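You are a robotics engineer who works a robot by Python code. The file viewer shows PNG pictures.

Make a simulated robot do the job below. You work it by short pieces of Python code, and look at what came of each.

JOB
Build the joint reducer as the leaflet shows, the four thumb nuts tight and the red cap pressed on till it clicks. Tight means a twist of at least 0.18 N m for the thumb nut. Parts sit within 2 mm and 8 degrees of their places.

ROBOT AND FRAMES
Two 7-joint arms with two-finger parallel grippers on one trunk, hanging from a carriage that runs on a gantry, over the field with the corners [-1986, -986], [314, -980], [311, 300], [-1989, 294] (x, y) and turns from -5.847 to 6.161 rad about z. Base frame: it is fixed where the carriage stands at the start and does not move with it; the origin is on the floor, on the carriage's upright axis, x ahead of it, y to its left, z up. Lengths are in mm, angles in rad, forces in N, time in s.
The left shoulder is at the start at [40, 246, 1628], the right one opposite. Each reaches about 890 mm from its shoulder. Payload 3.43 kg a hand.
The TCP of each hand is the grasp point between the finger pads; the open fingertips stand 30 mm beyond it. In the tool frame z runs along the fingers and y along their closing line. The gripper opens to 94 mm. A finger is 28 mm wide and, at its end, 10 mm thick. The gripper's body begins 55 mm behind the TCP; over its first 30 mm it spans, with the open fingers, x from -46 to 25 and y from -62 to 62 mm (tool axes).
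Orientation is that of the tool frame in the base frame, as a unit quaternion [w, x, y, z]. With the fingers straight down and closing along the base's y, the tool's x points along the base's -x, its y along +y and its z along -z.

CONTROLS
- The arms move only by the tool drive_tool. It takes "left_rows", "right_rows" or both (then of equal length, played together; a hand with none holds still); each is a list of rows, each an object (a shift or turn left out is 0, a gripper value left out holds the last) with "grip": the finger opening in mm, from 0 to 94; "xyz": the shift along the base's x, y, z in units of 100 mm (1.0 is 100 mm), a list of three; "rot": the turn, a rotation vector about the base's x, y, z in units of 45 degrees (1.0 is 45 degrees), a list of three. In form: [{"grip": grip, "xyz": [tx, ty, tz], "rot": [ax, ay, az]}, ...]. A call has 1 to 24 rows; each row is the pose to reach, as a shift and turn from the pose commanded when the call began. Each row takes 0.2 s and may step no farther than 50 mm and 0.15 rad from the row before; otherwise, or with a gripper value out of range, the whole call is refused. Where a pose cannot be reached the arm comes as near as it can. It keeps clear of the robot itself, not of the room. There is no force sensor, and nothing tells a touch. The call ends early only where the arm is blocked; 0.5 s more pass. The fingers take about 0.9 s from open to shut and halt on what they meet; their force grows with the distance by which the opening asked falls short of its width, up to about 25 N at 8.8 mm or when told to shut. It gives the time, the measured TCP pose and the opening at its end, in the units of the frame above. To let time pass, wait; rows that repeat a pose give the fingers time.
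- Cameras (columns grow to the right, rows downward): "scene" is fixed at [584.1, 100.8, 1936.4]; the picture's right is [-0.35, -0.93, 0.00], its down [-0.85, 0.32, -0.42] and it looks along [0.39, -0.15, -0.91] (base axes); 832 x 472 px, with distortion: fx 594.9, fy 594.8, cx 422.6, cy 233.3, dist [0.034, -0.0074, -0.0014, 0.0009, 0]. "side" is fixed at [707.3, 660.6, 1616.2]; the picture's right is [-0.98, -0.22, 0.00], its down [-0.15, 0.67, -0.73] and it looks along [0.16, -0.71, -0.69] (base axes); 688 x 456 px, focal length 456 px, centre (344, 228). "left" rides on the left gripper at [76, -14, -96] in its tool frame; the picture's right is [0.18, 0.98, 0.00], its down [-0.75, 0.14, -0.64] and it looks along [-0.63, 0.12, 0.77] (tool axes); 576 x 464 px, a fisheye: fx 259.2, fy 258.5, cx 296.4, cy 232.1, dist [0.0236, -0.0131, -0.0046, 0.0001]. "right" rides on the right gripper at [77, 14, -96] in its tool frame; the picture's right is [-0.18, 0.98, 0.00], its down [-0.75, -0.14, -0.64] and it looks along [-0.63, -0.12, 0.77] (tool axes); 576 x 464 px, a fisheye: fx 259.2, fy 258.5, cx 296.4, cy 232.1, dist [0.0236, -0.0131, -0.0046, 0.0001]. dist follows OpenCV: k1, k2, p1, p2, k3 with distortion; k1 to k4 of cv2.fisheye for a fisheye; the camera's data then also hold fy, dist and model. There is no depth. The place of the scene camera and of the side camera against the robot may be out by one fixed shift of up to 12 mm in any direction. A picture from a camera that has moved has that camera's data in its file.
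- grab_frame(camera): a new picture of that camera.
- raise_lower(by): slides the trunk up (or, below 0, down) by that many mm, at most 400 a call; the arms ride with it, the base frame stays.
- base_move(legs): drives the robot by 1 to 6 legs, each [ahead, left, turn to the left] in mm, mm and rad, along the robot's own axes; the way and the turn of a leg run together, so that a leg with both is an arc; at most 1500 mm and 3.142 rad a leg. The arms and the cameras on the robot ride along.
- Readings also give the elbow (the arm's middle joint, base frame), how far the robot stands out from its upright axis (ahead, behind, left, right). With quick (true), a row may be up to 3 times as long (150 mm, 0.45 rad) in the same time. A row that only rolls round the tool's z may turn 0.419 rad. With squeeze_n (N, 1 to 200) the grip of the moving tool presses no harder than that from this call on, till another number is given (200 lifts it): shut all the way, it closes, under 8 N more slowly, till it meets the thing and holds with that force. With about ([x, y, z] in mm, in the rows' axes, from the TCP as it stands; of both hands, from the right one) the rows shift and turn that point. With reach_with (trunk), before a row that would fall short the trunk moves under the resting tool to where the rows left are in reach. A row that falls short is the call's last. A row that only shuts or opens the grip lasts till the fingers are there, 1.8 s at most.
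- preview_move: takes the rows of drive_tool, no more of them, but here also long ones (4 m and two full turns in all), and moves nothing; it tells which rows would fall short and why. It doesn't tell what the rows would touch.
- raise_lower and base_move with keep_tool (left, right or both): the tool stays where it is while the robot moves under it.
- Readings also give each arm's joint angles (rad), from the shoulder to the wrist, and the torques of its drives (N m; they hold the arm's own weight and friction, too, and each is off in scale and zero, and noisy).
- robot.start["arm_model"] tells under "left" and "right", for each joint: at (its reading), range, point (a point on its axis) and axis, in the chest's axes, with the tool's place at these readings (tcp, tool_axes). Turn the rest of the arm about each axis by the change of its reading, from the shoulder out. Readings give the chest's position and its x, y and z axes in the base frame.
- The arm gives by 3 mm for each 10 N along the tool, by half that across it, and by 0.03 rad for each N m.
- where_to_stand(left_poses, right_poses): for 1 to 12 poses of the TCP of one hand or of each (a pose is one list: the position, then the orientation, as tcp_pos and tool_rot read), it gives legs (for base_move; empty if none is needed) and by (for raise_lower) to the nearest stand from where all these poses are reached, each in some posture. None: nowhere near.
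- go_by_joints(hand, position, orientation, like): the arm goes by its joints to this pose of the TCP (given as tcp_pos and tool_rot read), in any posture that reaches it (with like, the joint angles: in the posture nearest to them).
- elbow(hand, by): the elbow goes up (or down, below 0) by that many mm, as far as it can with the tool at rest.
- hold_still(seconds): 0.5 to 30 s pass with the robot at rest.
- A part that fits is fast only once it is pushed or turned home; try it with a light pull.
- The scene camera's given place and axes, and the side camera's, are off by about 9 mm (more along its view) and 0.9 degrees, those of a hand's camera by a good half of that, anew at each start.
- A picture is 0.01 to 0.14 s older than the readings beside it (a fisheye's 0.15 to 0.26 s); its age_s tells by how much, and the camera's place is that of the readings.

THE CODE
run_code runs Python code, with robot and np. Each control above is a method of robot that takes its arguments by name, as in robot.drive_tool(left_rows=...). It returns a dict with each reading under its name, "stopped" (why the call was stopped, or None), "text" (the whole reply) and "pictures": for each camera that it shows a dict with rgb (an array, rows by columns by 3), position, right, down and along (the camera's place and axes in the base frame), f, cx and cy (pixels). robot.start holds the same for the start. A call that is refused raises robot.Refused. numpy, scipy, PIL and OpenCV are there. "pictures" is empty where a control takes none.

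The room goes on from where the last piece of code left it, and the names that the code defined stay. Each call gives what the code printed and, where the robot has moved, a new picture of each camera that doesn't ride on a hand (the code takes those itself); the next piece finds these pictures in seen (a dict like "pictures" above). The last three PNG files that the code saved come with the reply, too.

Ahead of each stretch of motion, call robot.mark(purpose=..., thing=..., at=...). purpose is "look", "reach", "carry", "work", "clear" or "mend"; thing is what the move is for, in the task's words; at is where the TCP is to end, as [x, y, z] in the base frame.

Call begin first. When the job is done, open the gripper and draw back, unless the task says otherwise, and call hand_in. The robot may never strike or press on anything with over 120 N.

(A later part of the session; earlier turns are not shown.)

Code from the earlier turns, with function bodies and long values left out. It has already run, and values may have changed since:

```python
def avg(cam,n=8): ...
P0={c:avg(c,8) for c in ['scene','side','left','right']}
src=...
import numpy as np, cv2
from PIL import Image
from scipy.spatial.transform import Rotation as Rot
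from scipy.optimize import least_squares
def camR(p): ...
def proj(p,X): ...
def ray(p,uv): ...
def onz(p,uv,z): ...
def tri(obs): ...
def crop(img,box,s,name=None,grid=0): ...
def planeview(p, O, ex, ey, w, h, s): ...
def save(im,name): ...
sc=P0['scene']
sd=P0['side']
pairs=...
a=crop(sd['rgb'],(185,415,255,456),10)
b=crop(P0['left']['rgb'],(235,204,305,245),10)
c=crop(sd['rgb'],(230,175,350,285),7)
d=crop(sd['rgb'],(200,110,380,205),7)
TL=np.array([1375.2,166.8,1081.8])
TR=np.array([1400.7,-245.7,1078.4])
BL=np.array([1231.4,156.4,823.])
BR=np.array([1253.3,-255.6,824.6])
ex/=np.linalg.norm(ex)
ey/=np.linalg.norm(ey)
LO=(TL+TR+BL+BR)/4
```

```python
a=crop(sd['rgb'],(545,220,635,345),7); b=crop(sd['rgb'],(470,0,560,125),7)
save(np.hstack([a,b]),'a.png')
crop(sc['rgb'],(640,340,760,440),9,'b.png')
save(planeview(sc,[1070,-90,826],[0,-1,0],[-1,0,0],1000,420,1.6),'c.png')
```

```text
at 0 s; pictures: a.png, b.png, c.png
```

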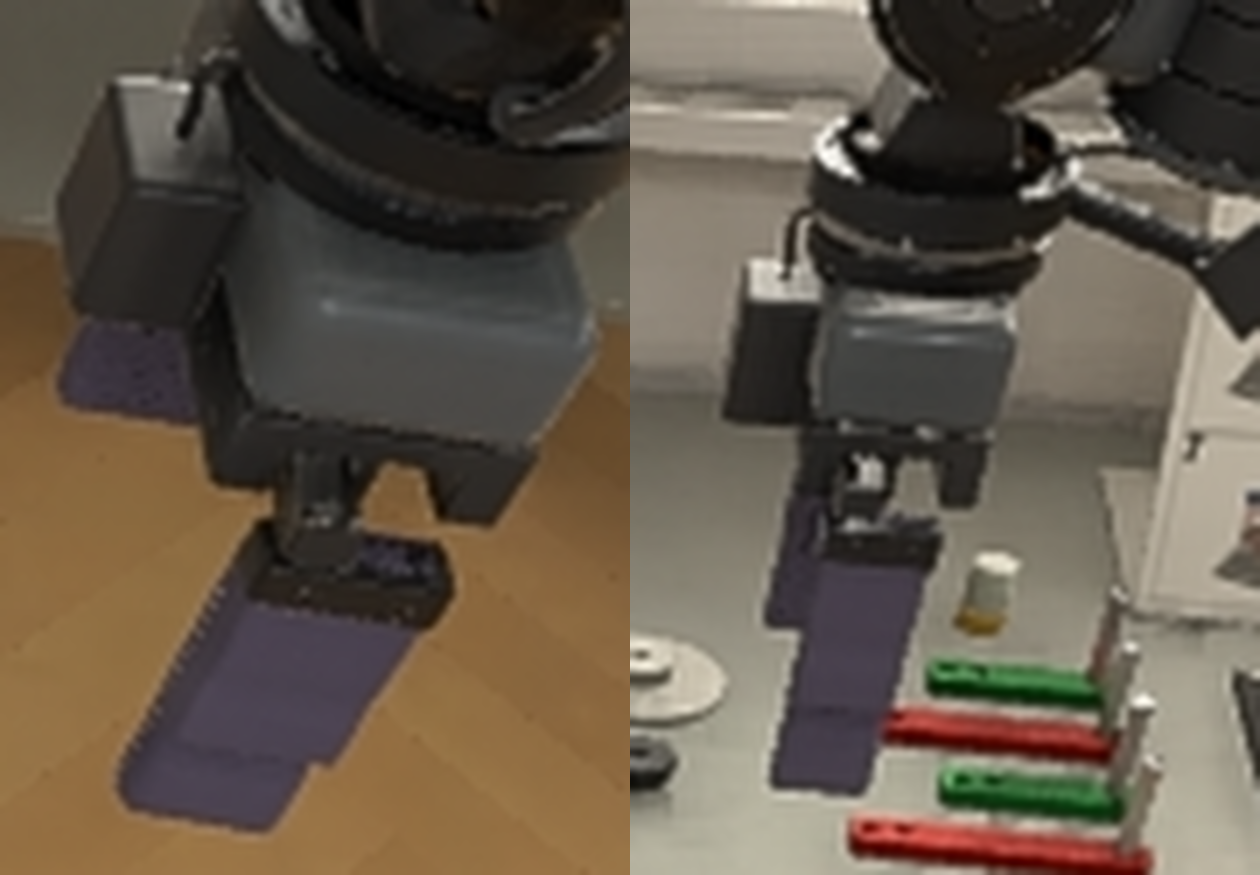

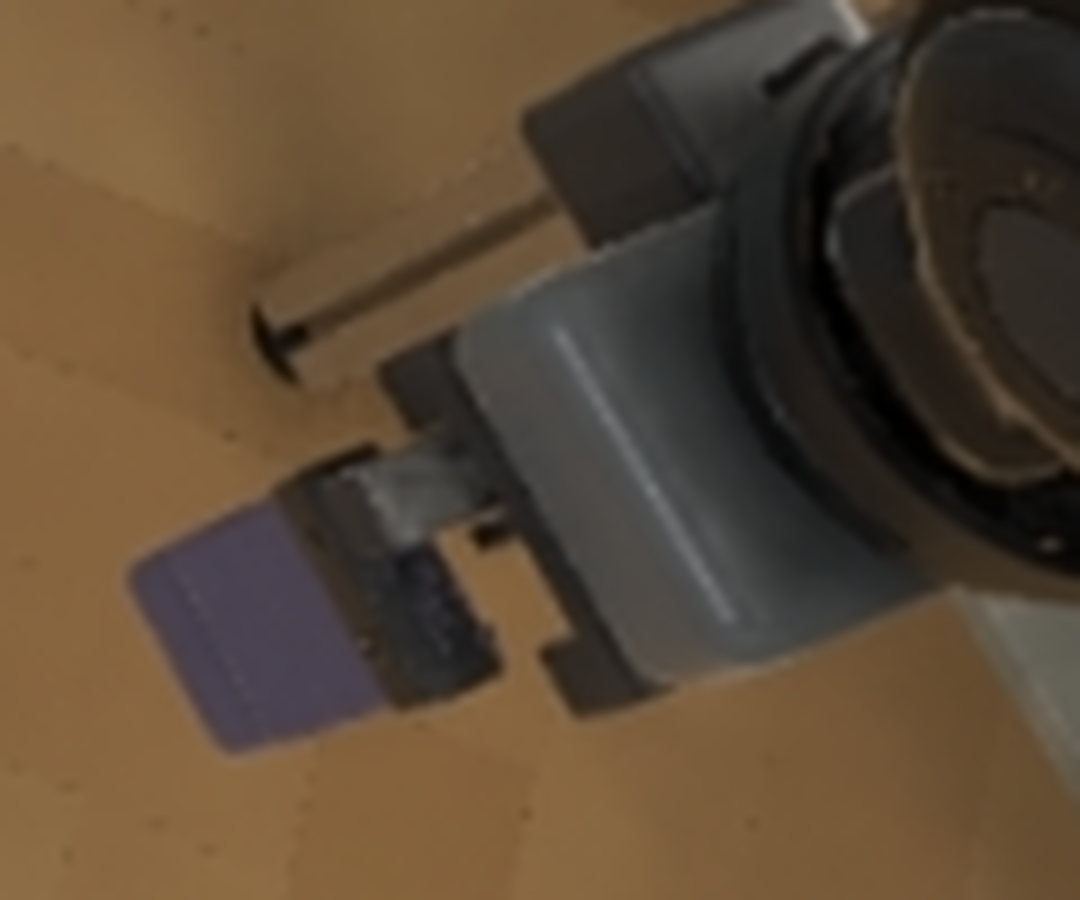

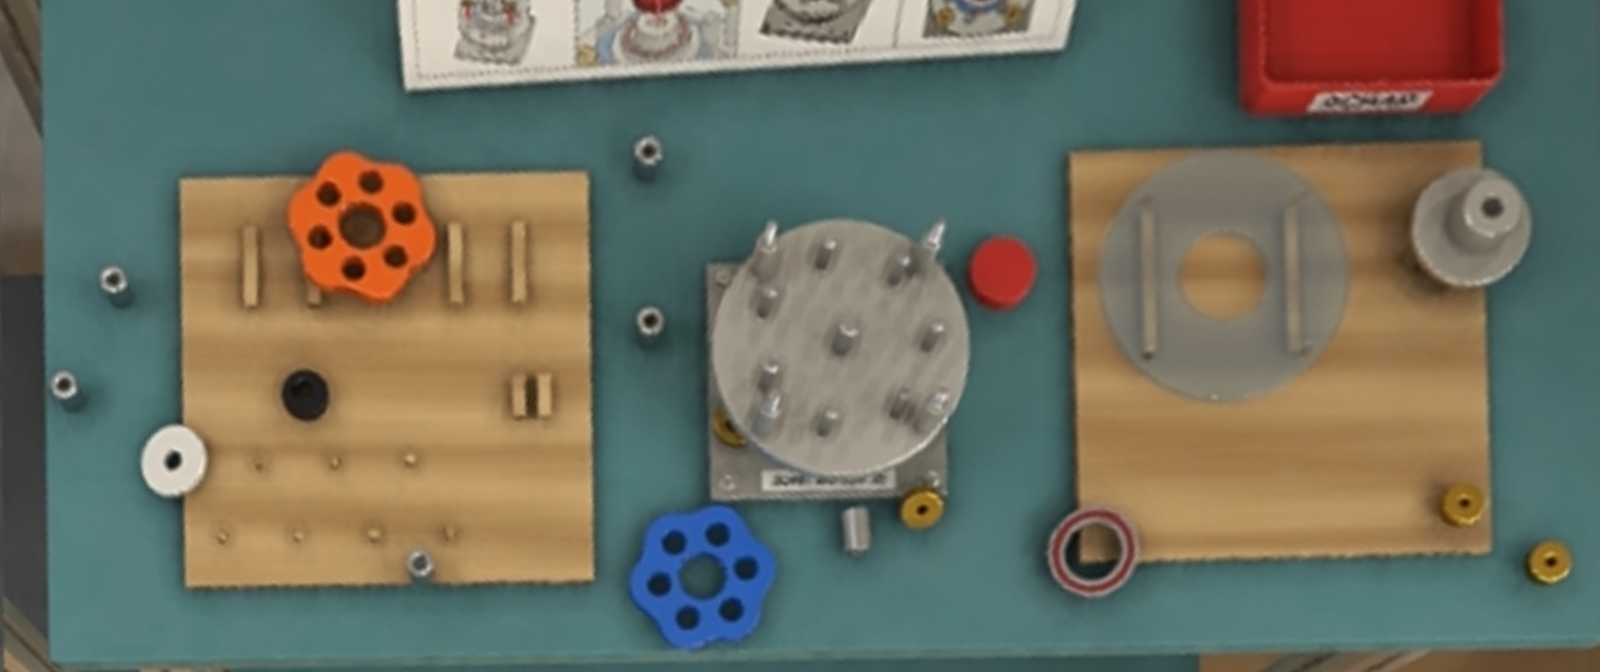

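```python
src2=r'''
AM=robot.start['arm_model']['right']
JP=np.array(AM['point']); JA=np.array(AM['axis']); JA/=np.linalg.norm(JA,axis=1)[:,None]; JQ=np.array(AM['at']); JR=np.array(AM['range'])
def Rz(a): return Rot.from_rotvec([0,0,a]).as_matrix()
def rv(v): return Rot.from_rotvec(v).as_matrix()
R0=np.diag([-1.,1,-1])
def Ryaw(deg): return Rz(np.radians(deg))@R0
def q2R(q): return Rot.from_quat([q[1],q[2],q[3],q[0]]).as_matrix()
def R2q(R):
    q=Rot.from_matrix(R).as_quat(); return [q[3],q[0],q[1],q[2]]
def fk(q):
    R=np.eye(3); t=np.zeros(3); pts=[]
    for i in range(7):
        pts.append(R@JP[i]+t)
        Ri=rv(JA[i]*(q[i]-JQ[i])); t=t+R@(JP[i]-Ri@JP[i]); R=R@Ri
    return R@np.array(AM['tcp'])+t, R@np.array(AM['tool_axes']).T, pts
def ik(P,R,stand,q0=None):
    x,y,h,z=stand; Rb=Rz(h); Pl=Rb.T@(np.array(P,float)-[x,y,z]); Rl=Rb.T@R
    q0=np.array([0.8,0.6,0.3,1.2,0,-1.5,0]) if q0 is None else np.array(q0)
    def f(q):
        p,r,_=fk(q); return np.r_[p-Pl,200*Rot.from_matrix(r@Rl.T).as_rotvec(),1.0*q[4],0.02*(q-q0)]
    s=least_squares(f,np.clip(q0,JR[:,0]+.02,JR[:,1]-.02),bounds=(JR[:,0]+.01,JR[:,1]-.01))
    p,r,pts=fk(s.x)
    return s.x,np.linalg.norm(s.fun[:6]),Rb@pts[3]+[x,y,z]
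'''
open('kin.py','w').write(src2); exec(src2)
T={'base':(1043,-105,930),'baseHi':(1043,-105,1030),'r1':(1180,6,858),'r3':(1102,336,858),'r4':(1039,366,858),'r5':(925,146,865),'rl':(951,-125,850),'blue':(923,-30,850),'orange':(1136,182,860),'hub':(1124,-493,900),'n3':(929,-557,850),'cover':(1104,-350,860)}
for stand in [(305,130,np.radians(60),1250),(305,130,np.radians(60),1300),(305,-150,np.radians(60),1250)]:
    print(stand)
    for k,P in T.items():
        q,e,el=ik(P,Ryaw(0),stand); print('  ',k,q.round(2),round(e,1),el.round())
print(onz(sd,(248.5,235),830))
crop(P0['right']['rgb'],(300,220,420,295),10,'a.png')
crop(sd['rgb'],(232,190,322,262),12,'b.png')
```

```text
(305, 130, np.float64(1.0471975511965976), 1250)
   base [ 0.13  0.47  1.3   1.58 -0.   -2.   -0.28] 18.2 [717. -10. 965.]
   baseHi [ 0.14  0.52  1.29  1.74 -0.   -2.   -0.28] 65.9 [730. -14. 974.]
   r1 [ 0.5   0.76  0.9   0.75  0.   -1.63 -0.06] 0.0 [ 818.   26. 1057.]
   r3 [ 0.76  0.41  0.4   0.82  0.   -1.66  0.48] 0.0 [ 781.  168. 1048.]
   r4 [ 0.62  0.29  0.38  1.1   0.   -1.77  0.57] 0.0 [ 737.  170. 1006.]
   r5 [ 0.05  0.05  0.78  1.96 -0.   -2.    0.26] 9.8 [593.  57. 915.]
   rl [ 0.03  0.21  1.43  1.77 -0.   -1.98 -0.38] 0.0 [632.   4. 925.]
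   blue [ 0.02  0.05  1.23  1.96 -0.   -2.   -0.18] 2.9 [586.  33. 913.]
   orange [ 0.56  0.52  0.66  0.99  0.   -1.73  0.23] 0.0 [ 784.   99. 1022.]
   hub [-0.59  1.19  2.19  0.18  0.   -1.18 -0.74] 79.2 [ 784. -182. 1176.]
   n3 [-0.84  0.97  2.5   0.18  0.   -1.26 -0.99] 31.5 [ 716. -231. 1151.]
   cover [-0.2   1.19  1.79  0.18  0.   -1.34 -0.61] 10.2 [ 807. -144. 1154.]
(305, 130, np.float64(1.0471975511965976), 1300)
   base [ 0.12  0.45  1.3   1.5  -0.   -1.96 -0.28] 0.0 [ 711.   -9. 1011.]
   baseHi [ 0.13  0.49  1.3   1.67 -0.   -2.   -0.28] 42.7 [ 722.  -12. 1018.]
   r1 [ 0.53  0.78  0.88  0.55  0.   -1.47 -0.06] 0.0 [ 825.   26. 1117.]
   r3 [ 0.78  0.42  0.39  0.64  0.   -1.5   0.48] 0.0 [ 784.  170. 1104.]
   r4 [ 0.61  0.29  0.38  0.98  0.   -1.64  0.57] 0.0 [ 735.  169. 1053.]
   r5 [ 0.04  0.04  0.78  1.86  0.   -1.91  0.26] 0.0 [586.  55. 963.]
   rl [ 0.02  0.17  1.43  1.67 -0.   -1.85 -0.38] 0.0 [621.   8. 972.]
   blue [ 0.01  0.02  1.23  1.86  0.   -1.87 -0.18] 0.0 [575.  35. 962.]
   orange [ 0.56  0.52  0.66  0.85  0.   -1.6   0.23] 0.0 [ 784.   99. 1072.]
   hub [-0.5   1.14  2.11  0.18  0.   -1.09 -0.74] 88.8 [ 779. -179. 1204.]
   n3 [-0.74  0.93  2.43  0.18  0.   -1.15 -0.99] 43.8 [ 712. -225. 1179.]
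   cover [-0.17  1.12  1.76  0.18  0.   -1.23 -0.61] 22.0 [ 801. -140. 1182.]
(305, -150, np.float64(1.0471975511965976), 1250)
   base [ 0.35  0.33  0.73  1.6  -0.   -2.    0.26] 19.3 [ 714. -192.  963.]
   baseHi [ 0.39  0.36  0.72  1.75 -0.   -2.    0.26] 67.0 [ 728. -188.  972.]
   r1 [ 1.09  0.63  0.29  0.18  0.   -1.34  0.36] 9.7 [ 843. -122. 1153.]
   r3 [ 1.19  0.24  0.09  0.18  0.   -1.08  0.79] 96.1 [ 768.   -5. 1158.]
   r4 [ 1.2   0.16  0.06  0.18  0.   -1.12  0.88] 81.1 [ 747.   14. 1157.]
   r5 [ 0.5   0.13  0.23  1.38  0.   -1.89  0.78] 0.0 [ 675. -102.  970.]
   rl [ 0.12  0.11  0.77  1.83  0.   -1.99  0.27] 0.0 [ 621. -216.  921.]
   blue [ 0.16  0.1   0.54  1.8   0.   -1.99  0.5 ] 0.0 [ 621. -193.  923.]
   orange [ 1.17  0.4   0.17  0.18  0.   -1.24  0.61] 41.0 [ 806.  -50. 1156.]
   hub [ 0.13  0.86  1.4   0.89 -0.   -1.76 -0.41] 0.0 [ 793. -349. 1054.]
   n3 [-0.06  0.37  1.74  1.54 -0.   -1.92 -0.68] 0.0 [ 657. -336.  947.]
   cover [ 0.22  0.57  1.18  1.22  0.   -1.82 -0.19] 0.0 [ 753. -281.  990.]
[1112.06172494  -72.84600865  830.        ]
at 0 s; pictures: a.png, b.png
```

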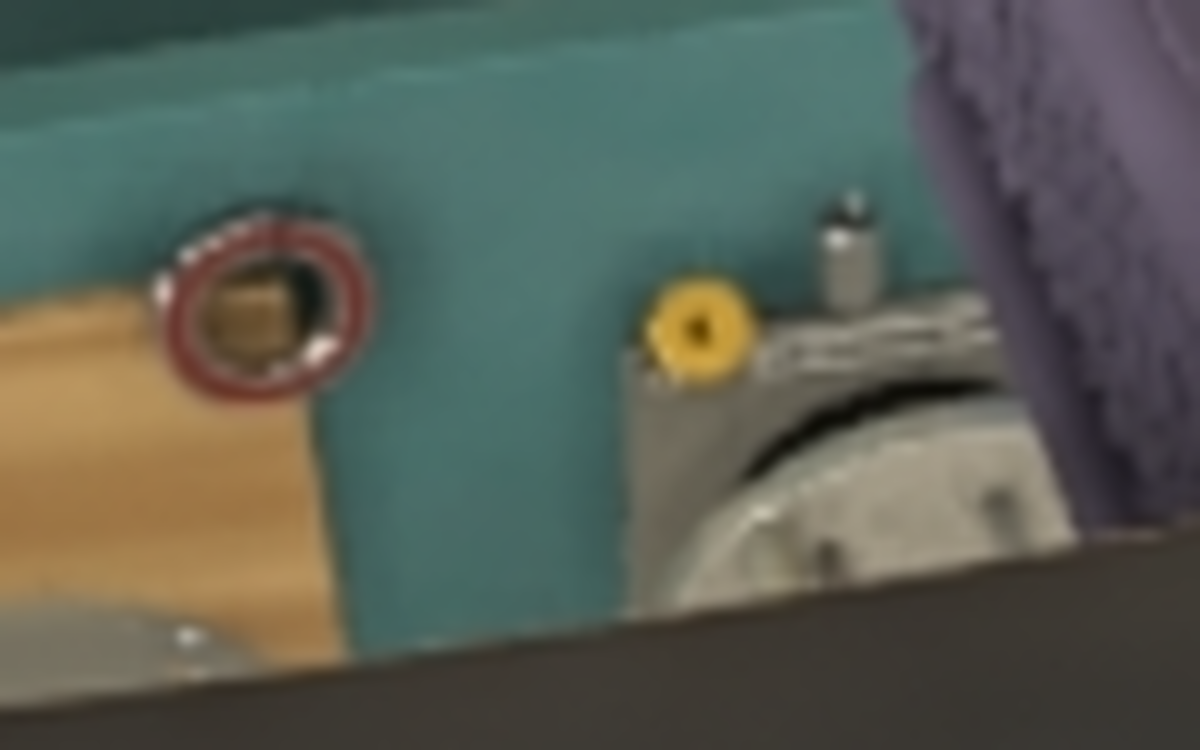

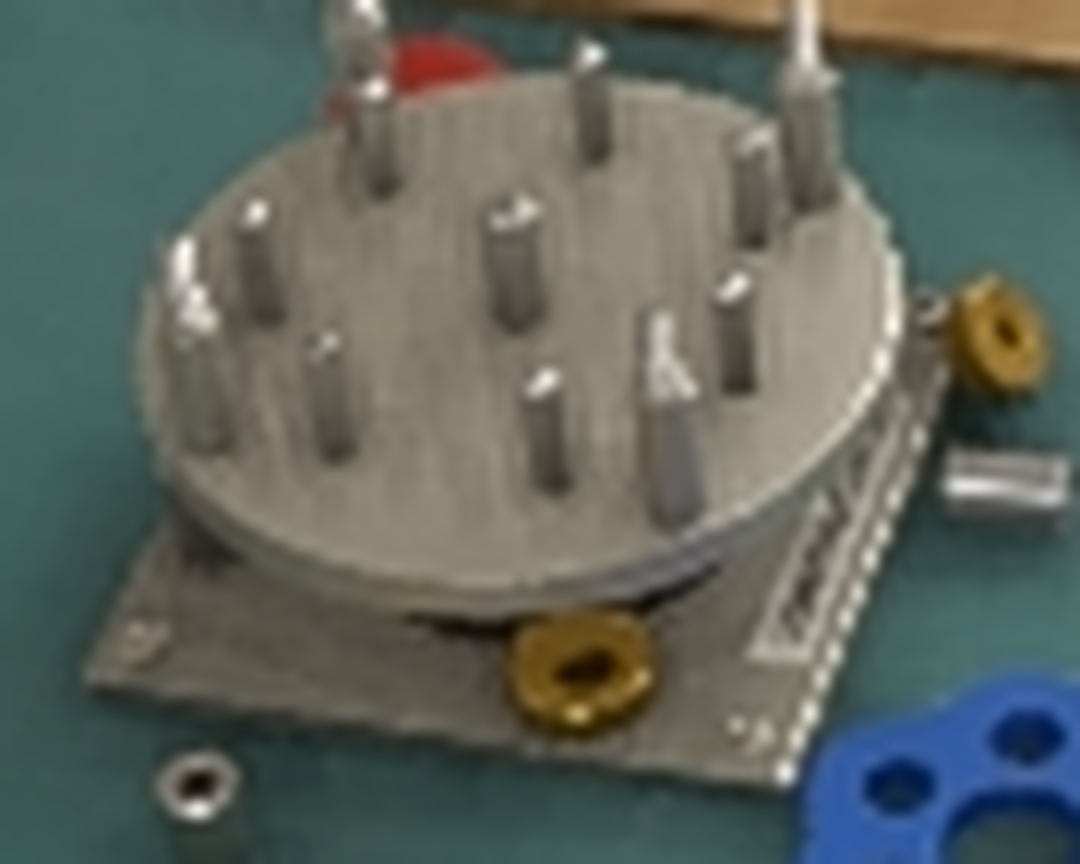

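```python
def arc_leg(cur,tgt):
    x,y,h=cur; d=Rz(-h)[:2,:2]@np.array([tgt[0]-x,tgt[1]-y]); th=tgt[2]-h
    if abs(th)<1e-4: return [float(d[0]),float(d[1]),0.]
    V=np.array([[np.sin(th),-(1-np.cos(th))],[1-np.cos(th),np.sin(th)]])/th
    u=np.linalg.solve(V,d); return [float(u[0]),float(u[1]),float(th)]
leg=arc_leg((0,0,0),(306,150,np.radians(68))); print(leg)
robot.mark(purpose='reach',thing='roller',at=[1039,366,865])
r=robot.base_move(legs=[leg]); print(r['text']); LAST=r
```

```text
[358.22122485863355, -49.61864704076326, 1.1868238913561442]
clock: 3.4
left_tcp_pos: [310.3, 667.1, 1120.7]
left_tool_rot: [0.0, -0.546, 0.838, 0.0]
left_finger_gap: 94.0
left_joint angles: [0.131, -0.007, -0.093, 1.566, 0.037, -1.696, 0.056]
left_joint torques: [11.58, 0.16, 0.02, 7.34, 0.1, 0.22, -0.08]
left_elbow: [138.7, 347.6, 1295.8]
right_tcp_pos: [796.3, 565.9, 1179.7]
right_tool_rot: [0.0, -0.546, 0.838, 0.0]
right_finger_gap: 93.9
right_joint angles: [0.461, 0.019, 0.077, 1.283, -0.093, -1.745, 0.014]
right_joint torques: [17.26, 0.79, -0.46, 10.44, 0.17, 0.1, 0.05]
right_elbow: [632.3, 242.6, 1337.1]
trunk travel left (down, up): [-781.0, 0.0]
robot x, y, heading: [308.8, 147.1, 1.157]
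stands out: [625.0, 94.0, 304.0, 339.0]
chest position: [311.1, 146.3, 1628.2]
chest axes: [[0.4032, 0.9151, 0.0], [-0.9151, 0.4032, -0.0001], [-0.0001, 0.0001, 1.0]]
cut short: leg 1
at 3 s; pictures: scene, side
```

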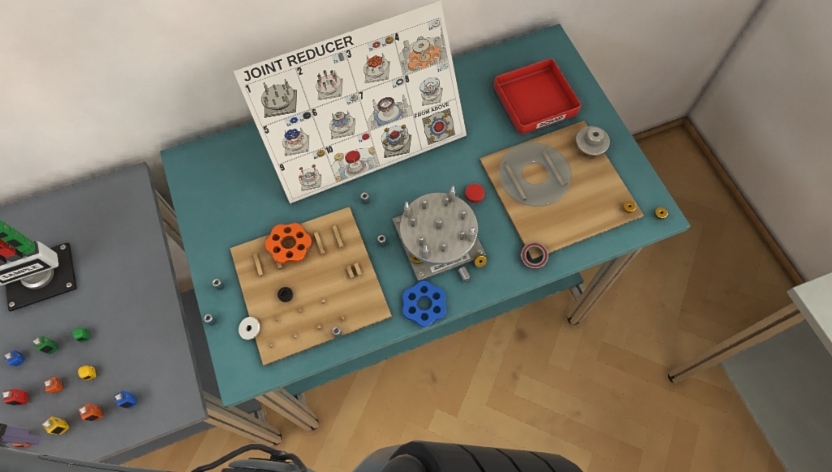

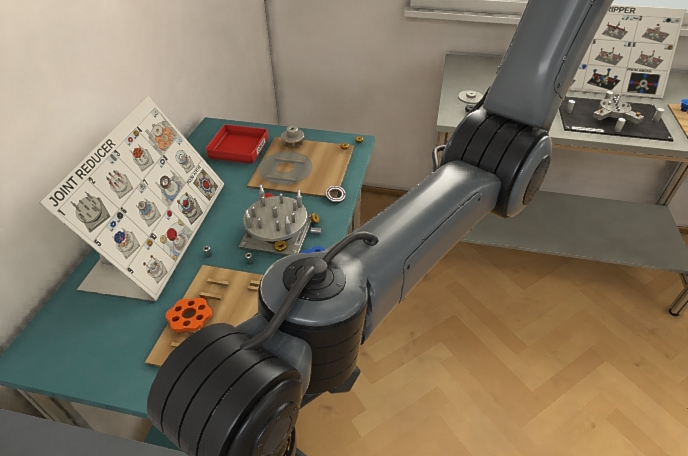

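```python
src3=r'''
def pose_of(r): return np.array(r['right_tcp_pos'],float), q2R(r['right_tool_rot'])
def yaw_of(R):
    M=R@R0; return np.degrees(np.arctan2(M[1,0],M[0,0]))
def plan(wps,start=None,v=42.,w=0.13,acc=18.,vend=6.):
    """wps: dicts p,R,grip,r(corner radius),v(speed on the way to it, mm/row), yaw (long way turn about z, deg)"""
    P,R,g=start or (CMD['p'],CMD['R'],CMD['g'])
    pts=[np.array(P,float)];Rs=[R];gs=[g];rad=[0];vs=[v];turn=[None]
    for q in wps:
        pts.append(np.array(q.get('p',pts[-1]),float)); Rs.append(q.get('R',Rs[-1])); gs.append(q.get('g',gs[-1])); rad.append(q.get('r',25)); vs.append(q.get('v',v)); turn.append(q.get('turn'))
    n=len(pts)-1; N=200
    u=np.linspace(0,n,n*N+1)
    def lin(u):
        i=np.minimum(np.floor(u).astype(int),n-1); f=(u-i)[:,None]; A=np.array(pts); return A[i]*(1-f)+A[i+1]*f
    X=lin(u); L=[np.linalg.norm(pts[i+1]-pts[i]) for i in range(n)]
    for k in range(1,n):
        if L[k-1]<1e-6 or L[k]<1e-6 or rad[k]<=0: continue
        a=min(rad[k]/L[k-1],0.49); b=min(rad[k]/L[k],0.49)
        A=pts[k]+(pts[k-1]-pts[k])*a; B=pts[k]+(pts[k+1]-pts[k])*b
        m=(u>k-a)&(u<k+b); t=np.where(u[m]<k,0.5*(u[m]-(k-a))/a,0.5+0.5*(u[m]-k)/b)[:,None]
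        X[m]=(1-t)**2*A+2*t*(1-t)*pts[k]+t*t*B
    def Rat(uu):
        i=min(int(uu),n-1); f=uu-i
        if turn[i+1] is not None:
            T=Rz(np.radians(turn[i+1])); rest=Rot.from_matrix((T@Rs[i]).T@Rs[i+1]).as_rotvec()
            return Rz(np.radians(turn[i+1])*f)@Rs[i]@rv(rest*f)
        return rv(Rot.from_matrix(Rs[i+1]@Rs[i].T).as_rotvec()*f)@Rs[i]
    ang=[]
    for i in range(n):
        ang.append(np.linalg.norm(Rot.from_matrix(Rat(i+0.01)@Rat(i).T).as_rotvec())*100)
    seg=np.minimum(np.floor((u[1:]+u[:-1])/2).astype(int),n-1)
    ds=np.maximum(np.linalg.norm(np.diff(X,axis=0),axis=1),np.array(ang)[seg]/N*v/w)+1e-6
    vm=np.array(vs)[seg+1].astype(float); vm=np.r_[vm[0],np.minimum(vm[:-1],vm[1:]),vm[-1]]
    vm[0]=min(vm[0],10); vm[-1]=min(vm[-1],vend)
    for i in range(1,len(vm)): vm[i]=min(vm[i],np.sqrt(vm[i-1]**2+2*acc*ds[i-1]))
    for i in range(len(vm)-2,-1,-1): vm[i]=min(vm[i],np.sqrt(vm[i+1]**2+2*acc*ds[i]))
    t=np.r_[0,np.cumsum(ds*2/(vm[1:]+vm[:-1]))]
    M=max(1,int(np.ceil(t[-1]-1e-6))); out=[]
    for tt in np.arange(1,M+1)/M*t[-1]:
        uu=np.interp(tt,t,u); p=np.array([np.interp(uu,u,X[:,j]) for j in range(3)])
        i=min(int(uu-1e-9),n-1)
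        out.append((p,Rat(min(uu,n)),gs[i+1]))
    return out
def torows(seq,P,R):
    rows=[]
    for p,r,g in seq:
        rows.append({'grip':float(g),'xyz':[float(x) for x in (p-P)/100],'rot':[float(x) for x in Rot.from_matrix(r@R.T).as_rotvec()/(np.pi/4)]})
    return rows
def report(r,tag=''):
    p,R=pose_of(r)
    print(tag,'t',r['clock'],'tcp',p,'err',(p-CMD['p']).round(1),'rerr',Rot.from_matrix(R@CMD['R'].T).as_rotvec().round(3),'gap',r['right_finger_gap'],'q',np.round(r['right_joint angles'],2),'tq',r['right_joint torques'],'chest',r['chest position'][2],'STOP:'+str(r['stopped']) if r['stopped'] else '')
    extra=[l for l in r['text'].split('\n') if l.split(':')[0] not in KNOWN and not l.startswith('at ')]
    if extra: print('   ',extra)
KNOWN={'clock','left_tcp_pos','left_tool_rot','left_finger_gap','left_joint angles','left_joint torques','left_elbow','right_tcp_pos','right_tool_rot','right_finger_gap','right_joint angles','right_joint torques','right_elbow','trunk travel left (down, up)','robot x, y, heading','stands out','chest position','chest axes'}
def play(seq,**kw):
    global LAST
    k=int(np.ceil(len(seq)/24)); sz=int(np.ceil(len(seq)/k))
    for i in range(0,len(seq),sz):
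        part=seq[i:i+sz]
        r=robot.drive_tool(right_rows=torows(part,CMD['p'],CMD['R']),**kw); LAST=r
        CMD['p'],CMD['R'],CMD['g']=part[-1][0].copy(),part[-1][1].copy(),part[-1][2]
        report(r,'[%d rows]'%len(part))
        if r['stopped']: raise RuntimeError(r['text'])
    return r
def go(wps,sq=None,**kw):
    return play(plan(wps,**kw),**({'squeeze_n':sq} if sq else {}))
def grip(g,sq=None,n=1):
    return play([(CMD['p'],CMD['R'],g)]*n,**({'squeeze_n':sq} if sq else {}))
def prev(wps,**kw):
    seq=plan(wps,**kw); n=len(seq)
    if n>24: seq=[seq[int(round(i))] for i in np.linspace(0,n-1,24)]
    r=robot.preview_move(right_rows=torows(seq,CMD['p'],CMD['R'])); print(n,'rows:',r['text'])
def trunk(by,**kw):
    global LAST
    r=robot.raise_lower(by=float(by),**kw); LAST=r
    if not kw: CMD['p']=CMD['p']+[0,0,by]
    report(r,'trunk'); return r
VIEWS=[]
def look(tag,n=4):
    q=avg('right',n); q['tag']=tag; q['tcp'],q['toolR']=pose_of(LAST); q['gap']=LAST['right_finger_gap']; VIEWS.append(q); return q
'''
open('mot.py','w').write(src3); exec(src3)
p,R=pose_of(LAST); CMD={'p':p,'R':Ryaw(np.degrees(1.156)),'g':94.}
print(yaw_of(R))
prev([dict(p=[1030,330,1290],R=Ryaw(20),g=50)])
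v0=look('start2'); crop(v0['rgb'],(0,0,576,464),2,'a.png')
```

```text
66.17261478948838
10 rows: right hand would fall short: row 4, 5, 6, 7, 8, 9, 10 (row 4: the arm would meet the robot's body; short by 17.0 mm and 0.035 rad; another posture of the arm reaches the last pose; with reach_with the robot looks for a place from which the rows are in reach)
at 3 s; pictures: scene, side, a.png
```

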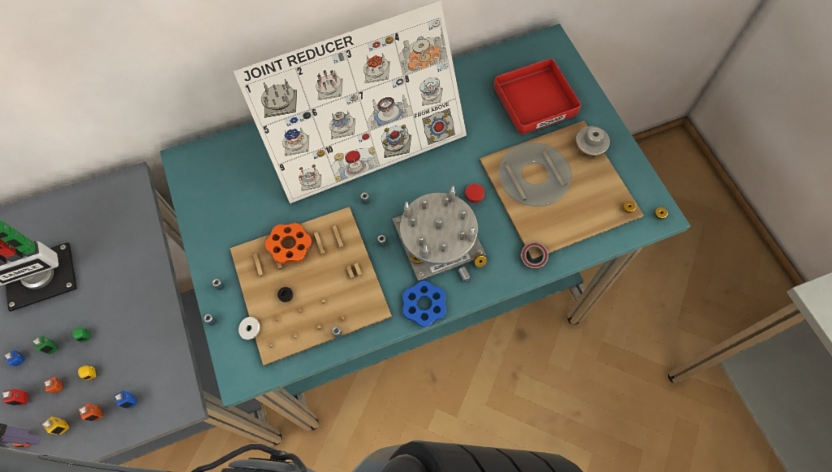

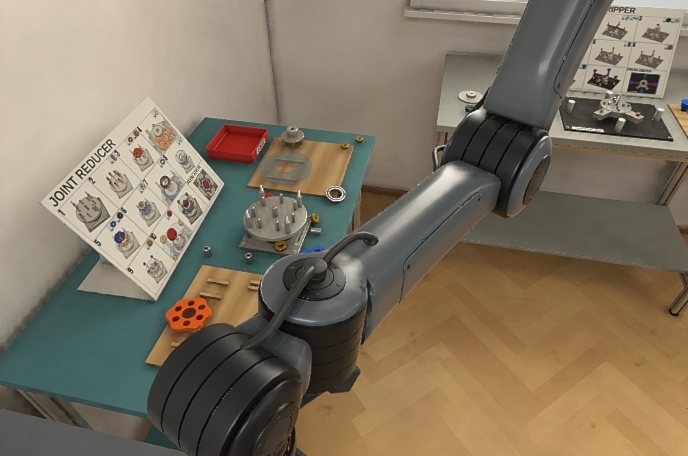

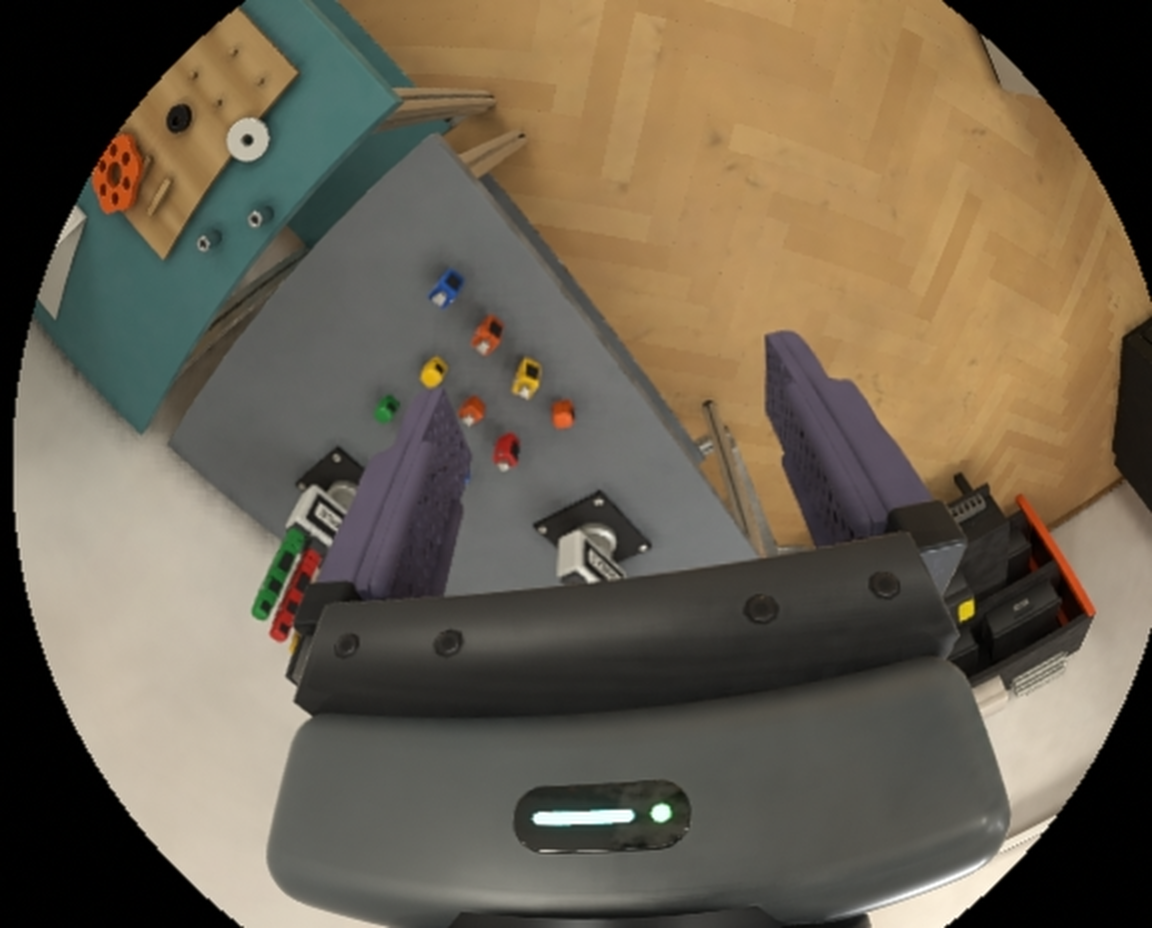

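```python
for p,yw in [([1030,330,1200],20),([1030,330,1250],20),([1030,330,1250],60),([1030,330,1290],90),([1030,330,1290],-60),([796,566,1290],66),([796,566,1290],150),([1043,-105,1200],0),([1043,-105,1250],0),([1043,-105,1250],-90),([1043,-105,1290],-90)]:
    print(p,yw,end=' '); prev([dict(p=p,R=Ryaw(yw),g=50)])
```

```text
[1030, 330, 1200] 20 10 rows: every row is in reach
[1030, 330, 1250] 20 10 rows: every row is in reach
[1030, 330, 1250] 60 10 rows: right hand would fall short: row 4, 5, 6, 7, 8, 9, 10 (row 4: the arm would meet the robot's body; short by 39.0 mm and 0.017 rad; another posture of the arm reaches the last pose; with reach_with the robot looks for a place from which the rows are in reach)
[1030, 330, 1290] 90 10 rows: every row is in reach
[1030, 330, 1290] -60 19 rows: right hand would fall short: row 19 (row 19: joint 6 at its end (1 is at the shoulder); short by 8.0 mm and 0.052 rad; another posture of the arm reaches the last pose; with reach_with the robot looks for a place from which the rows are in reach)
[796, 566, 1290] 66 5 rows: right hand would fall short: row 3, 4, 5 (row 3: the arm would meet the robot's body; short by 33.0 mm and 0.0 rad; another posture of the arm reaches the last pose; with reach_with the robot looks for a place from which the rows are in reach)
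[796, 566, 1290] 150 13 rows: every row is in reach
[1043, -105, 1200] 0 19 rows: right hand would fall short: row 4, 5, 6, 7, 8, 9, 10, 11, 12, 13, 14, 15, 16, 17, 18, 19 (row 4: the arm would meet the robot's body; short by 31.0 mm and 0.052 rad; another posture of the arm reaches the last pose; with reach_with the robot looks for a place from which the rows are in reach)
[1043, -105, 1250] 0 19 rows: right hand would fall short: row 3, 4, 5, 6, 7, 8, 9, 10, 11, 12, 13, 14, 15, 16, 17, 18, 19 (row 3: the arm would meet the robot's body; short by 9.0 mm and 0.017 rad; another posture of the arm reaches the last pose; with reach_with the robot looks for a place from which the rows are in reach)
[1043, -105, 1250] -90 23 rows: every row is in reach
[1043, -105, 1290] -90 23 rows: right hand would fall short: row 11, 12, 13, 14, 15, 16, 17, 18, 19, 20, 21, 22, 23 (row 11: joint 6 at its end (1 is at the shoulder); short by 20.0 mm and 0.07 rad; another posture of the arm reaches the last pose; with reach_with the robot looks for a place from which the rows are in reach)
at 3 s; pictures: scene, side
```

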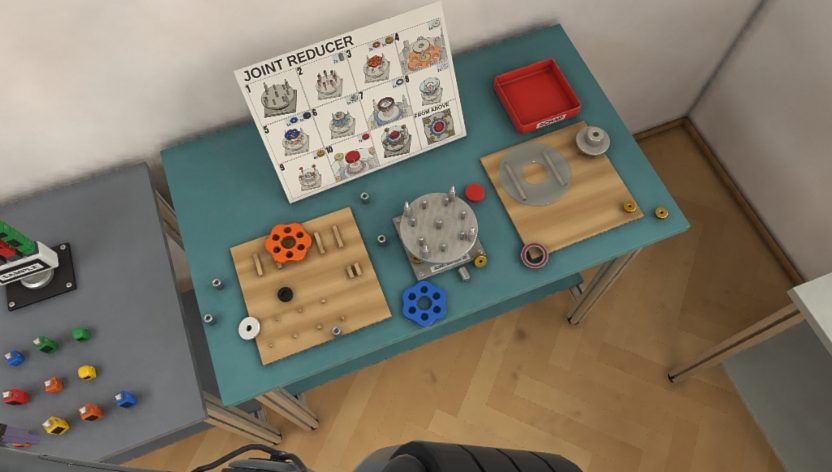

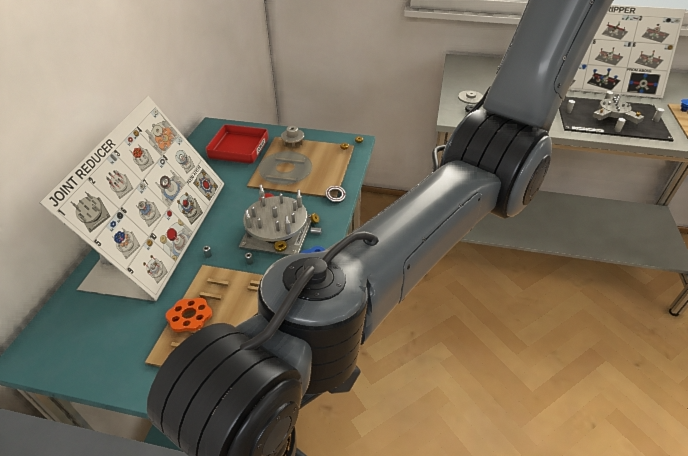

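```python
robot.mark(purpose='reach',thing='roller',at=[1039,366,865])
go([dict(p=[1030,350,1200],R=Ryaw(20),g=50)])
v1=look('hi1'); crop(v1['rgb'],(0,0,576,464),2,'a.png')
trunk(-238)
v2=look('lo1'); crop(v2['rgb'],(0,0,576,464),2,'b.png')
print(v1['position'],v2['position'])
```

```text
[10 rows] t 6.2 tcp [1029.4  348.1 1198.3] err [-0.6 -1.9 -1.7] rerr [0.001 0.004 0.001] gap 50.0 q [ 0.41  0.28  0.62  1.29 -0.07 -1.78  0.2 ] tq [14.06, 10.49, -1.07, 10.53, 0.2, 0.09, 0.14] chest 1628.1 
    ["right joints allow a turn about the tool's z of: [4.014, 0.0]"]
trunk t 9.4 tcp [1029.7  349.6  961.8] err [-0.3 -0.4 -0.2] rerr [0.004 0.003 0.001] gap 50.0 q [ 0.41  0.28  0.62  1.3  -0.08 -1.79  0.21] tq [15.18, 10.93, -0.68, 10.36, 0.18, 0.05, 0.12] chest 1388.8 
[ 954.1  336.7 1295.6] [ 953.9  335.9 1058.4]
at 9 s; pictures: scene, side, a.png, b.png
```

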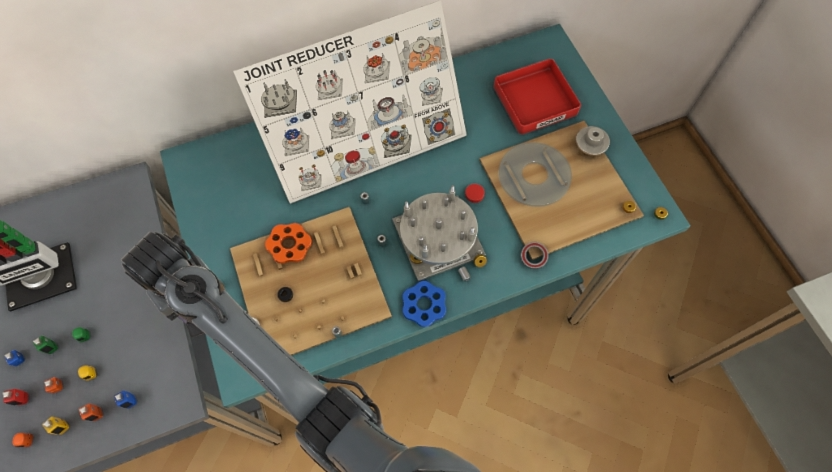

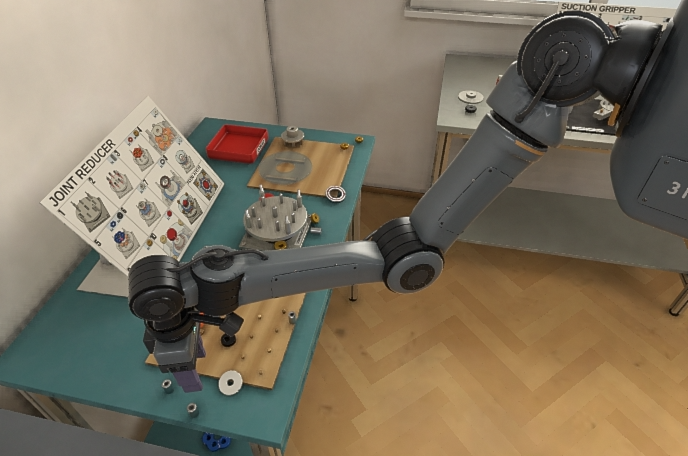

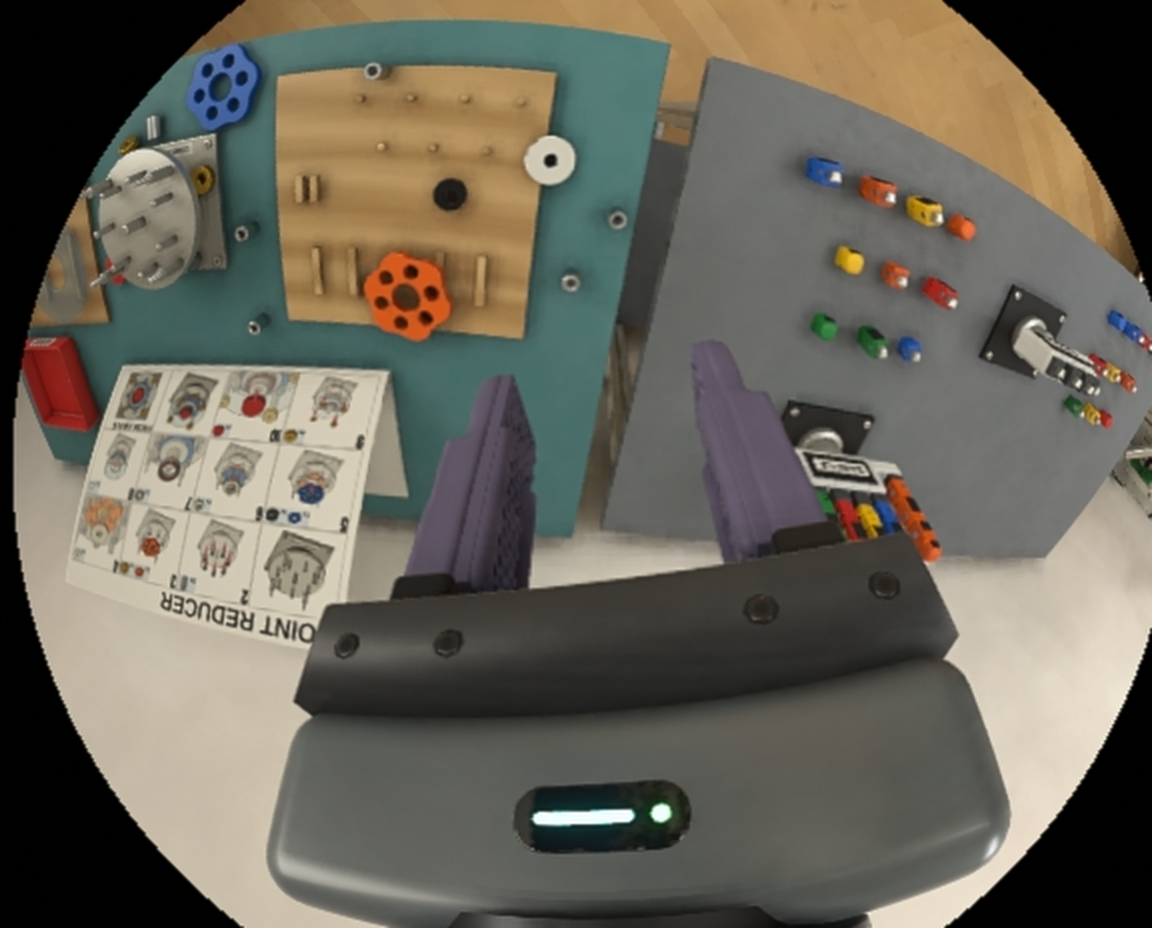

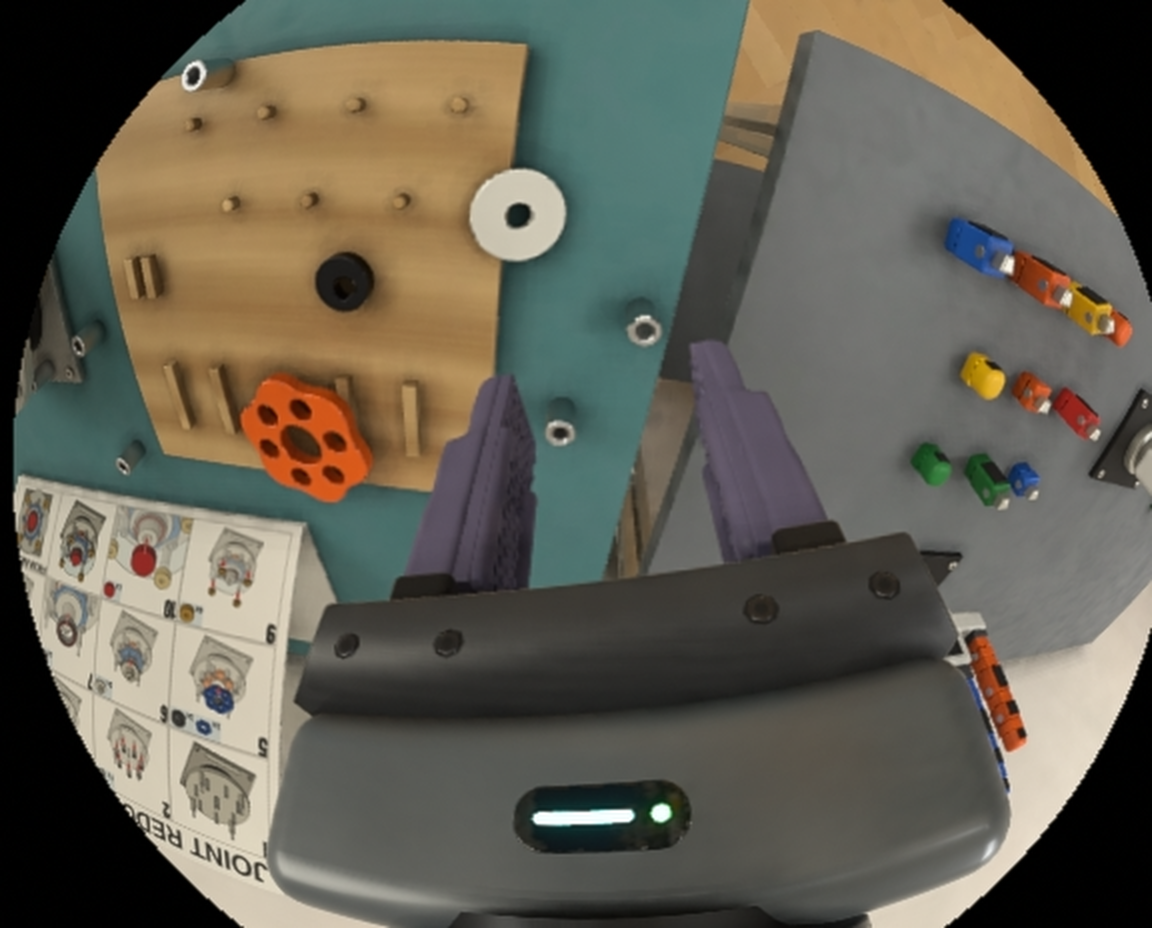

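```python
KNOWN.add("right joints allow a turn about the tool's z of")
r=robot.grab_frame(camera='right'); print(r.keys()); print(r['text'])
a=crop(v1['rgb'],(195,160,285,305),6,grid=10); b=crop(v1['rgb'],(335,150,425,295),6,grid=10)
save(np.hstack([a,b]),'a.png')
a=crop(v0['rgb'],(155,175,245,320),6,grid=10); b=crop(v0['rgb'],(375,150,465,295),6,grid=10)
save(np.hstack([a,b]),'b.png')
Rc=camR(v2); Rt=v2['toolR']; print(Rc@Rt, Rt.T@(v2['position']-v2['tcp']))
for g,v in((50,v2),(94,v0)):
  for sx in(14,-14):
    for sy in(-1,1):
        print(g,sx,sy,proj(v,v['tcp']+v['toolR']@np.array([sx,sy*g/2,30])).round(1))
```

```text
dict_keys(['stopped', 'text', 'taken', 'pictures'])
taken
[[-1.82078062e-01  9.83284031e-01  3.05610998e-04]
 [-7.55176276e-01 -1.39639506e-01 -6.40476073e-01]
 [-6.29727220e-01 -1.16847432e-01  7.67978064e-01]] [ 76.02910008  13.51254405 -96.4462394 ]
50 14 -1 [248.6 180.5]
50 14 1 [338.6 165.6]
50 -14 -1 [261.5 219.7]
50 -14 1 [342.9 207.7]
94 14 -1 [214.4 186.1]
94 14 1 [379.5 158.6]
94 -14 -1 [229.9 223.3]
94 -14 1 [379.9 200.8]
at 9 s; pictures: a.png, b.png
```

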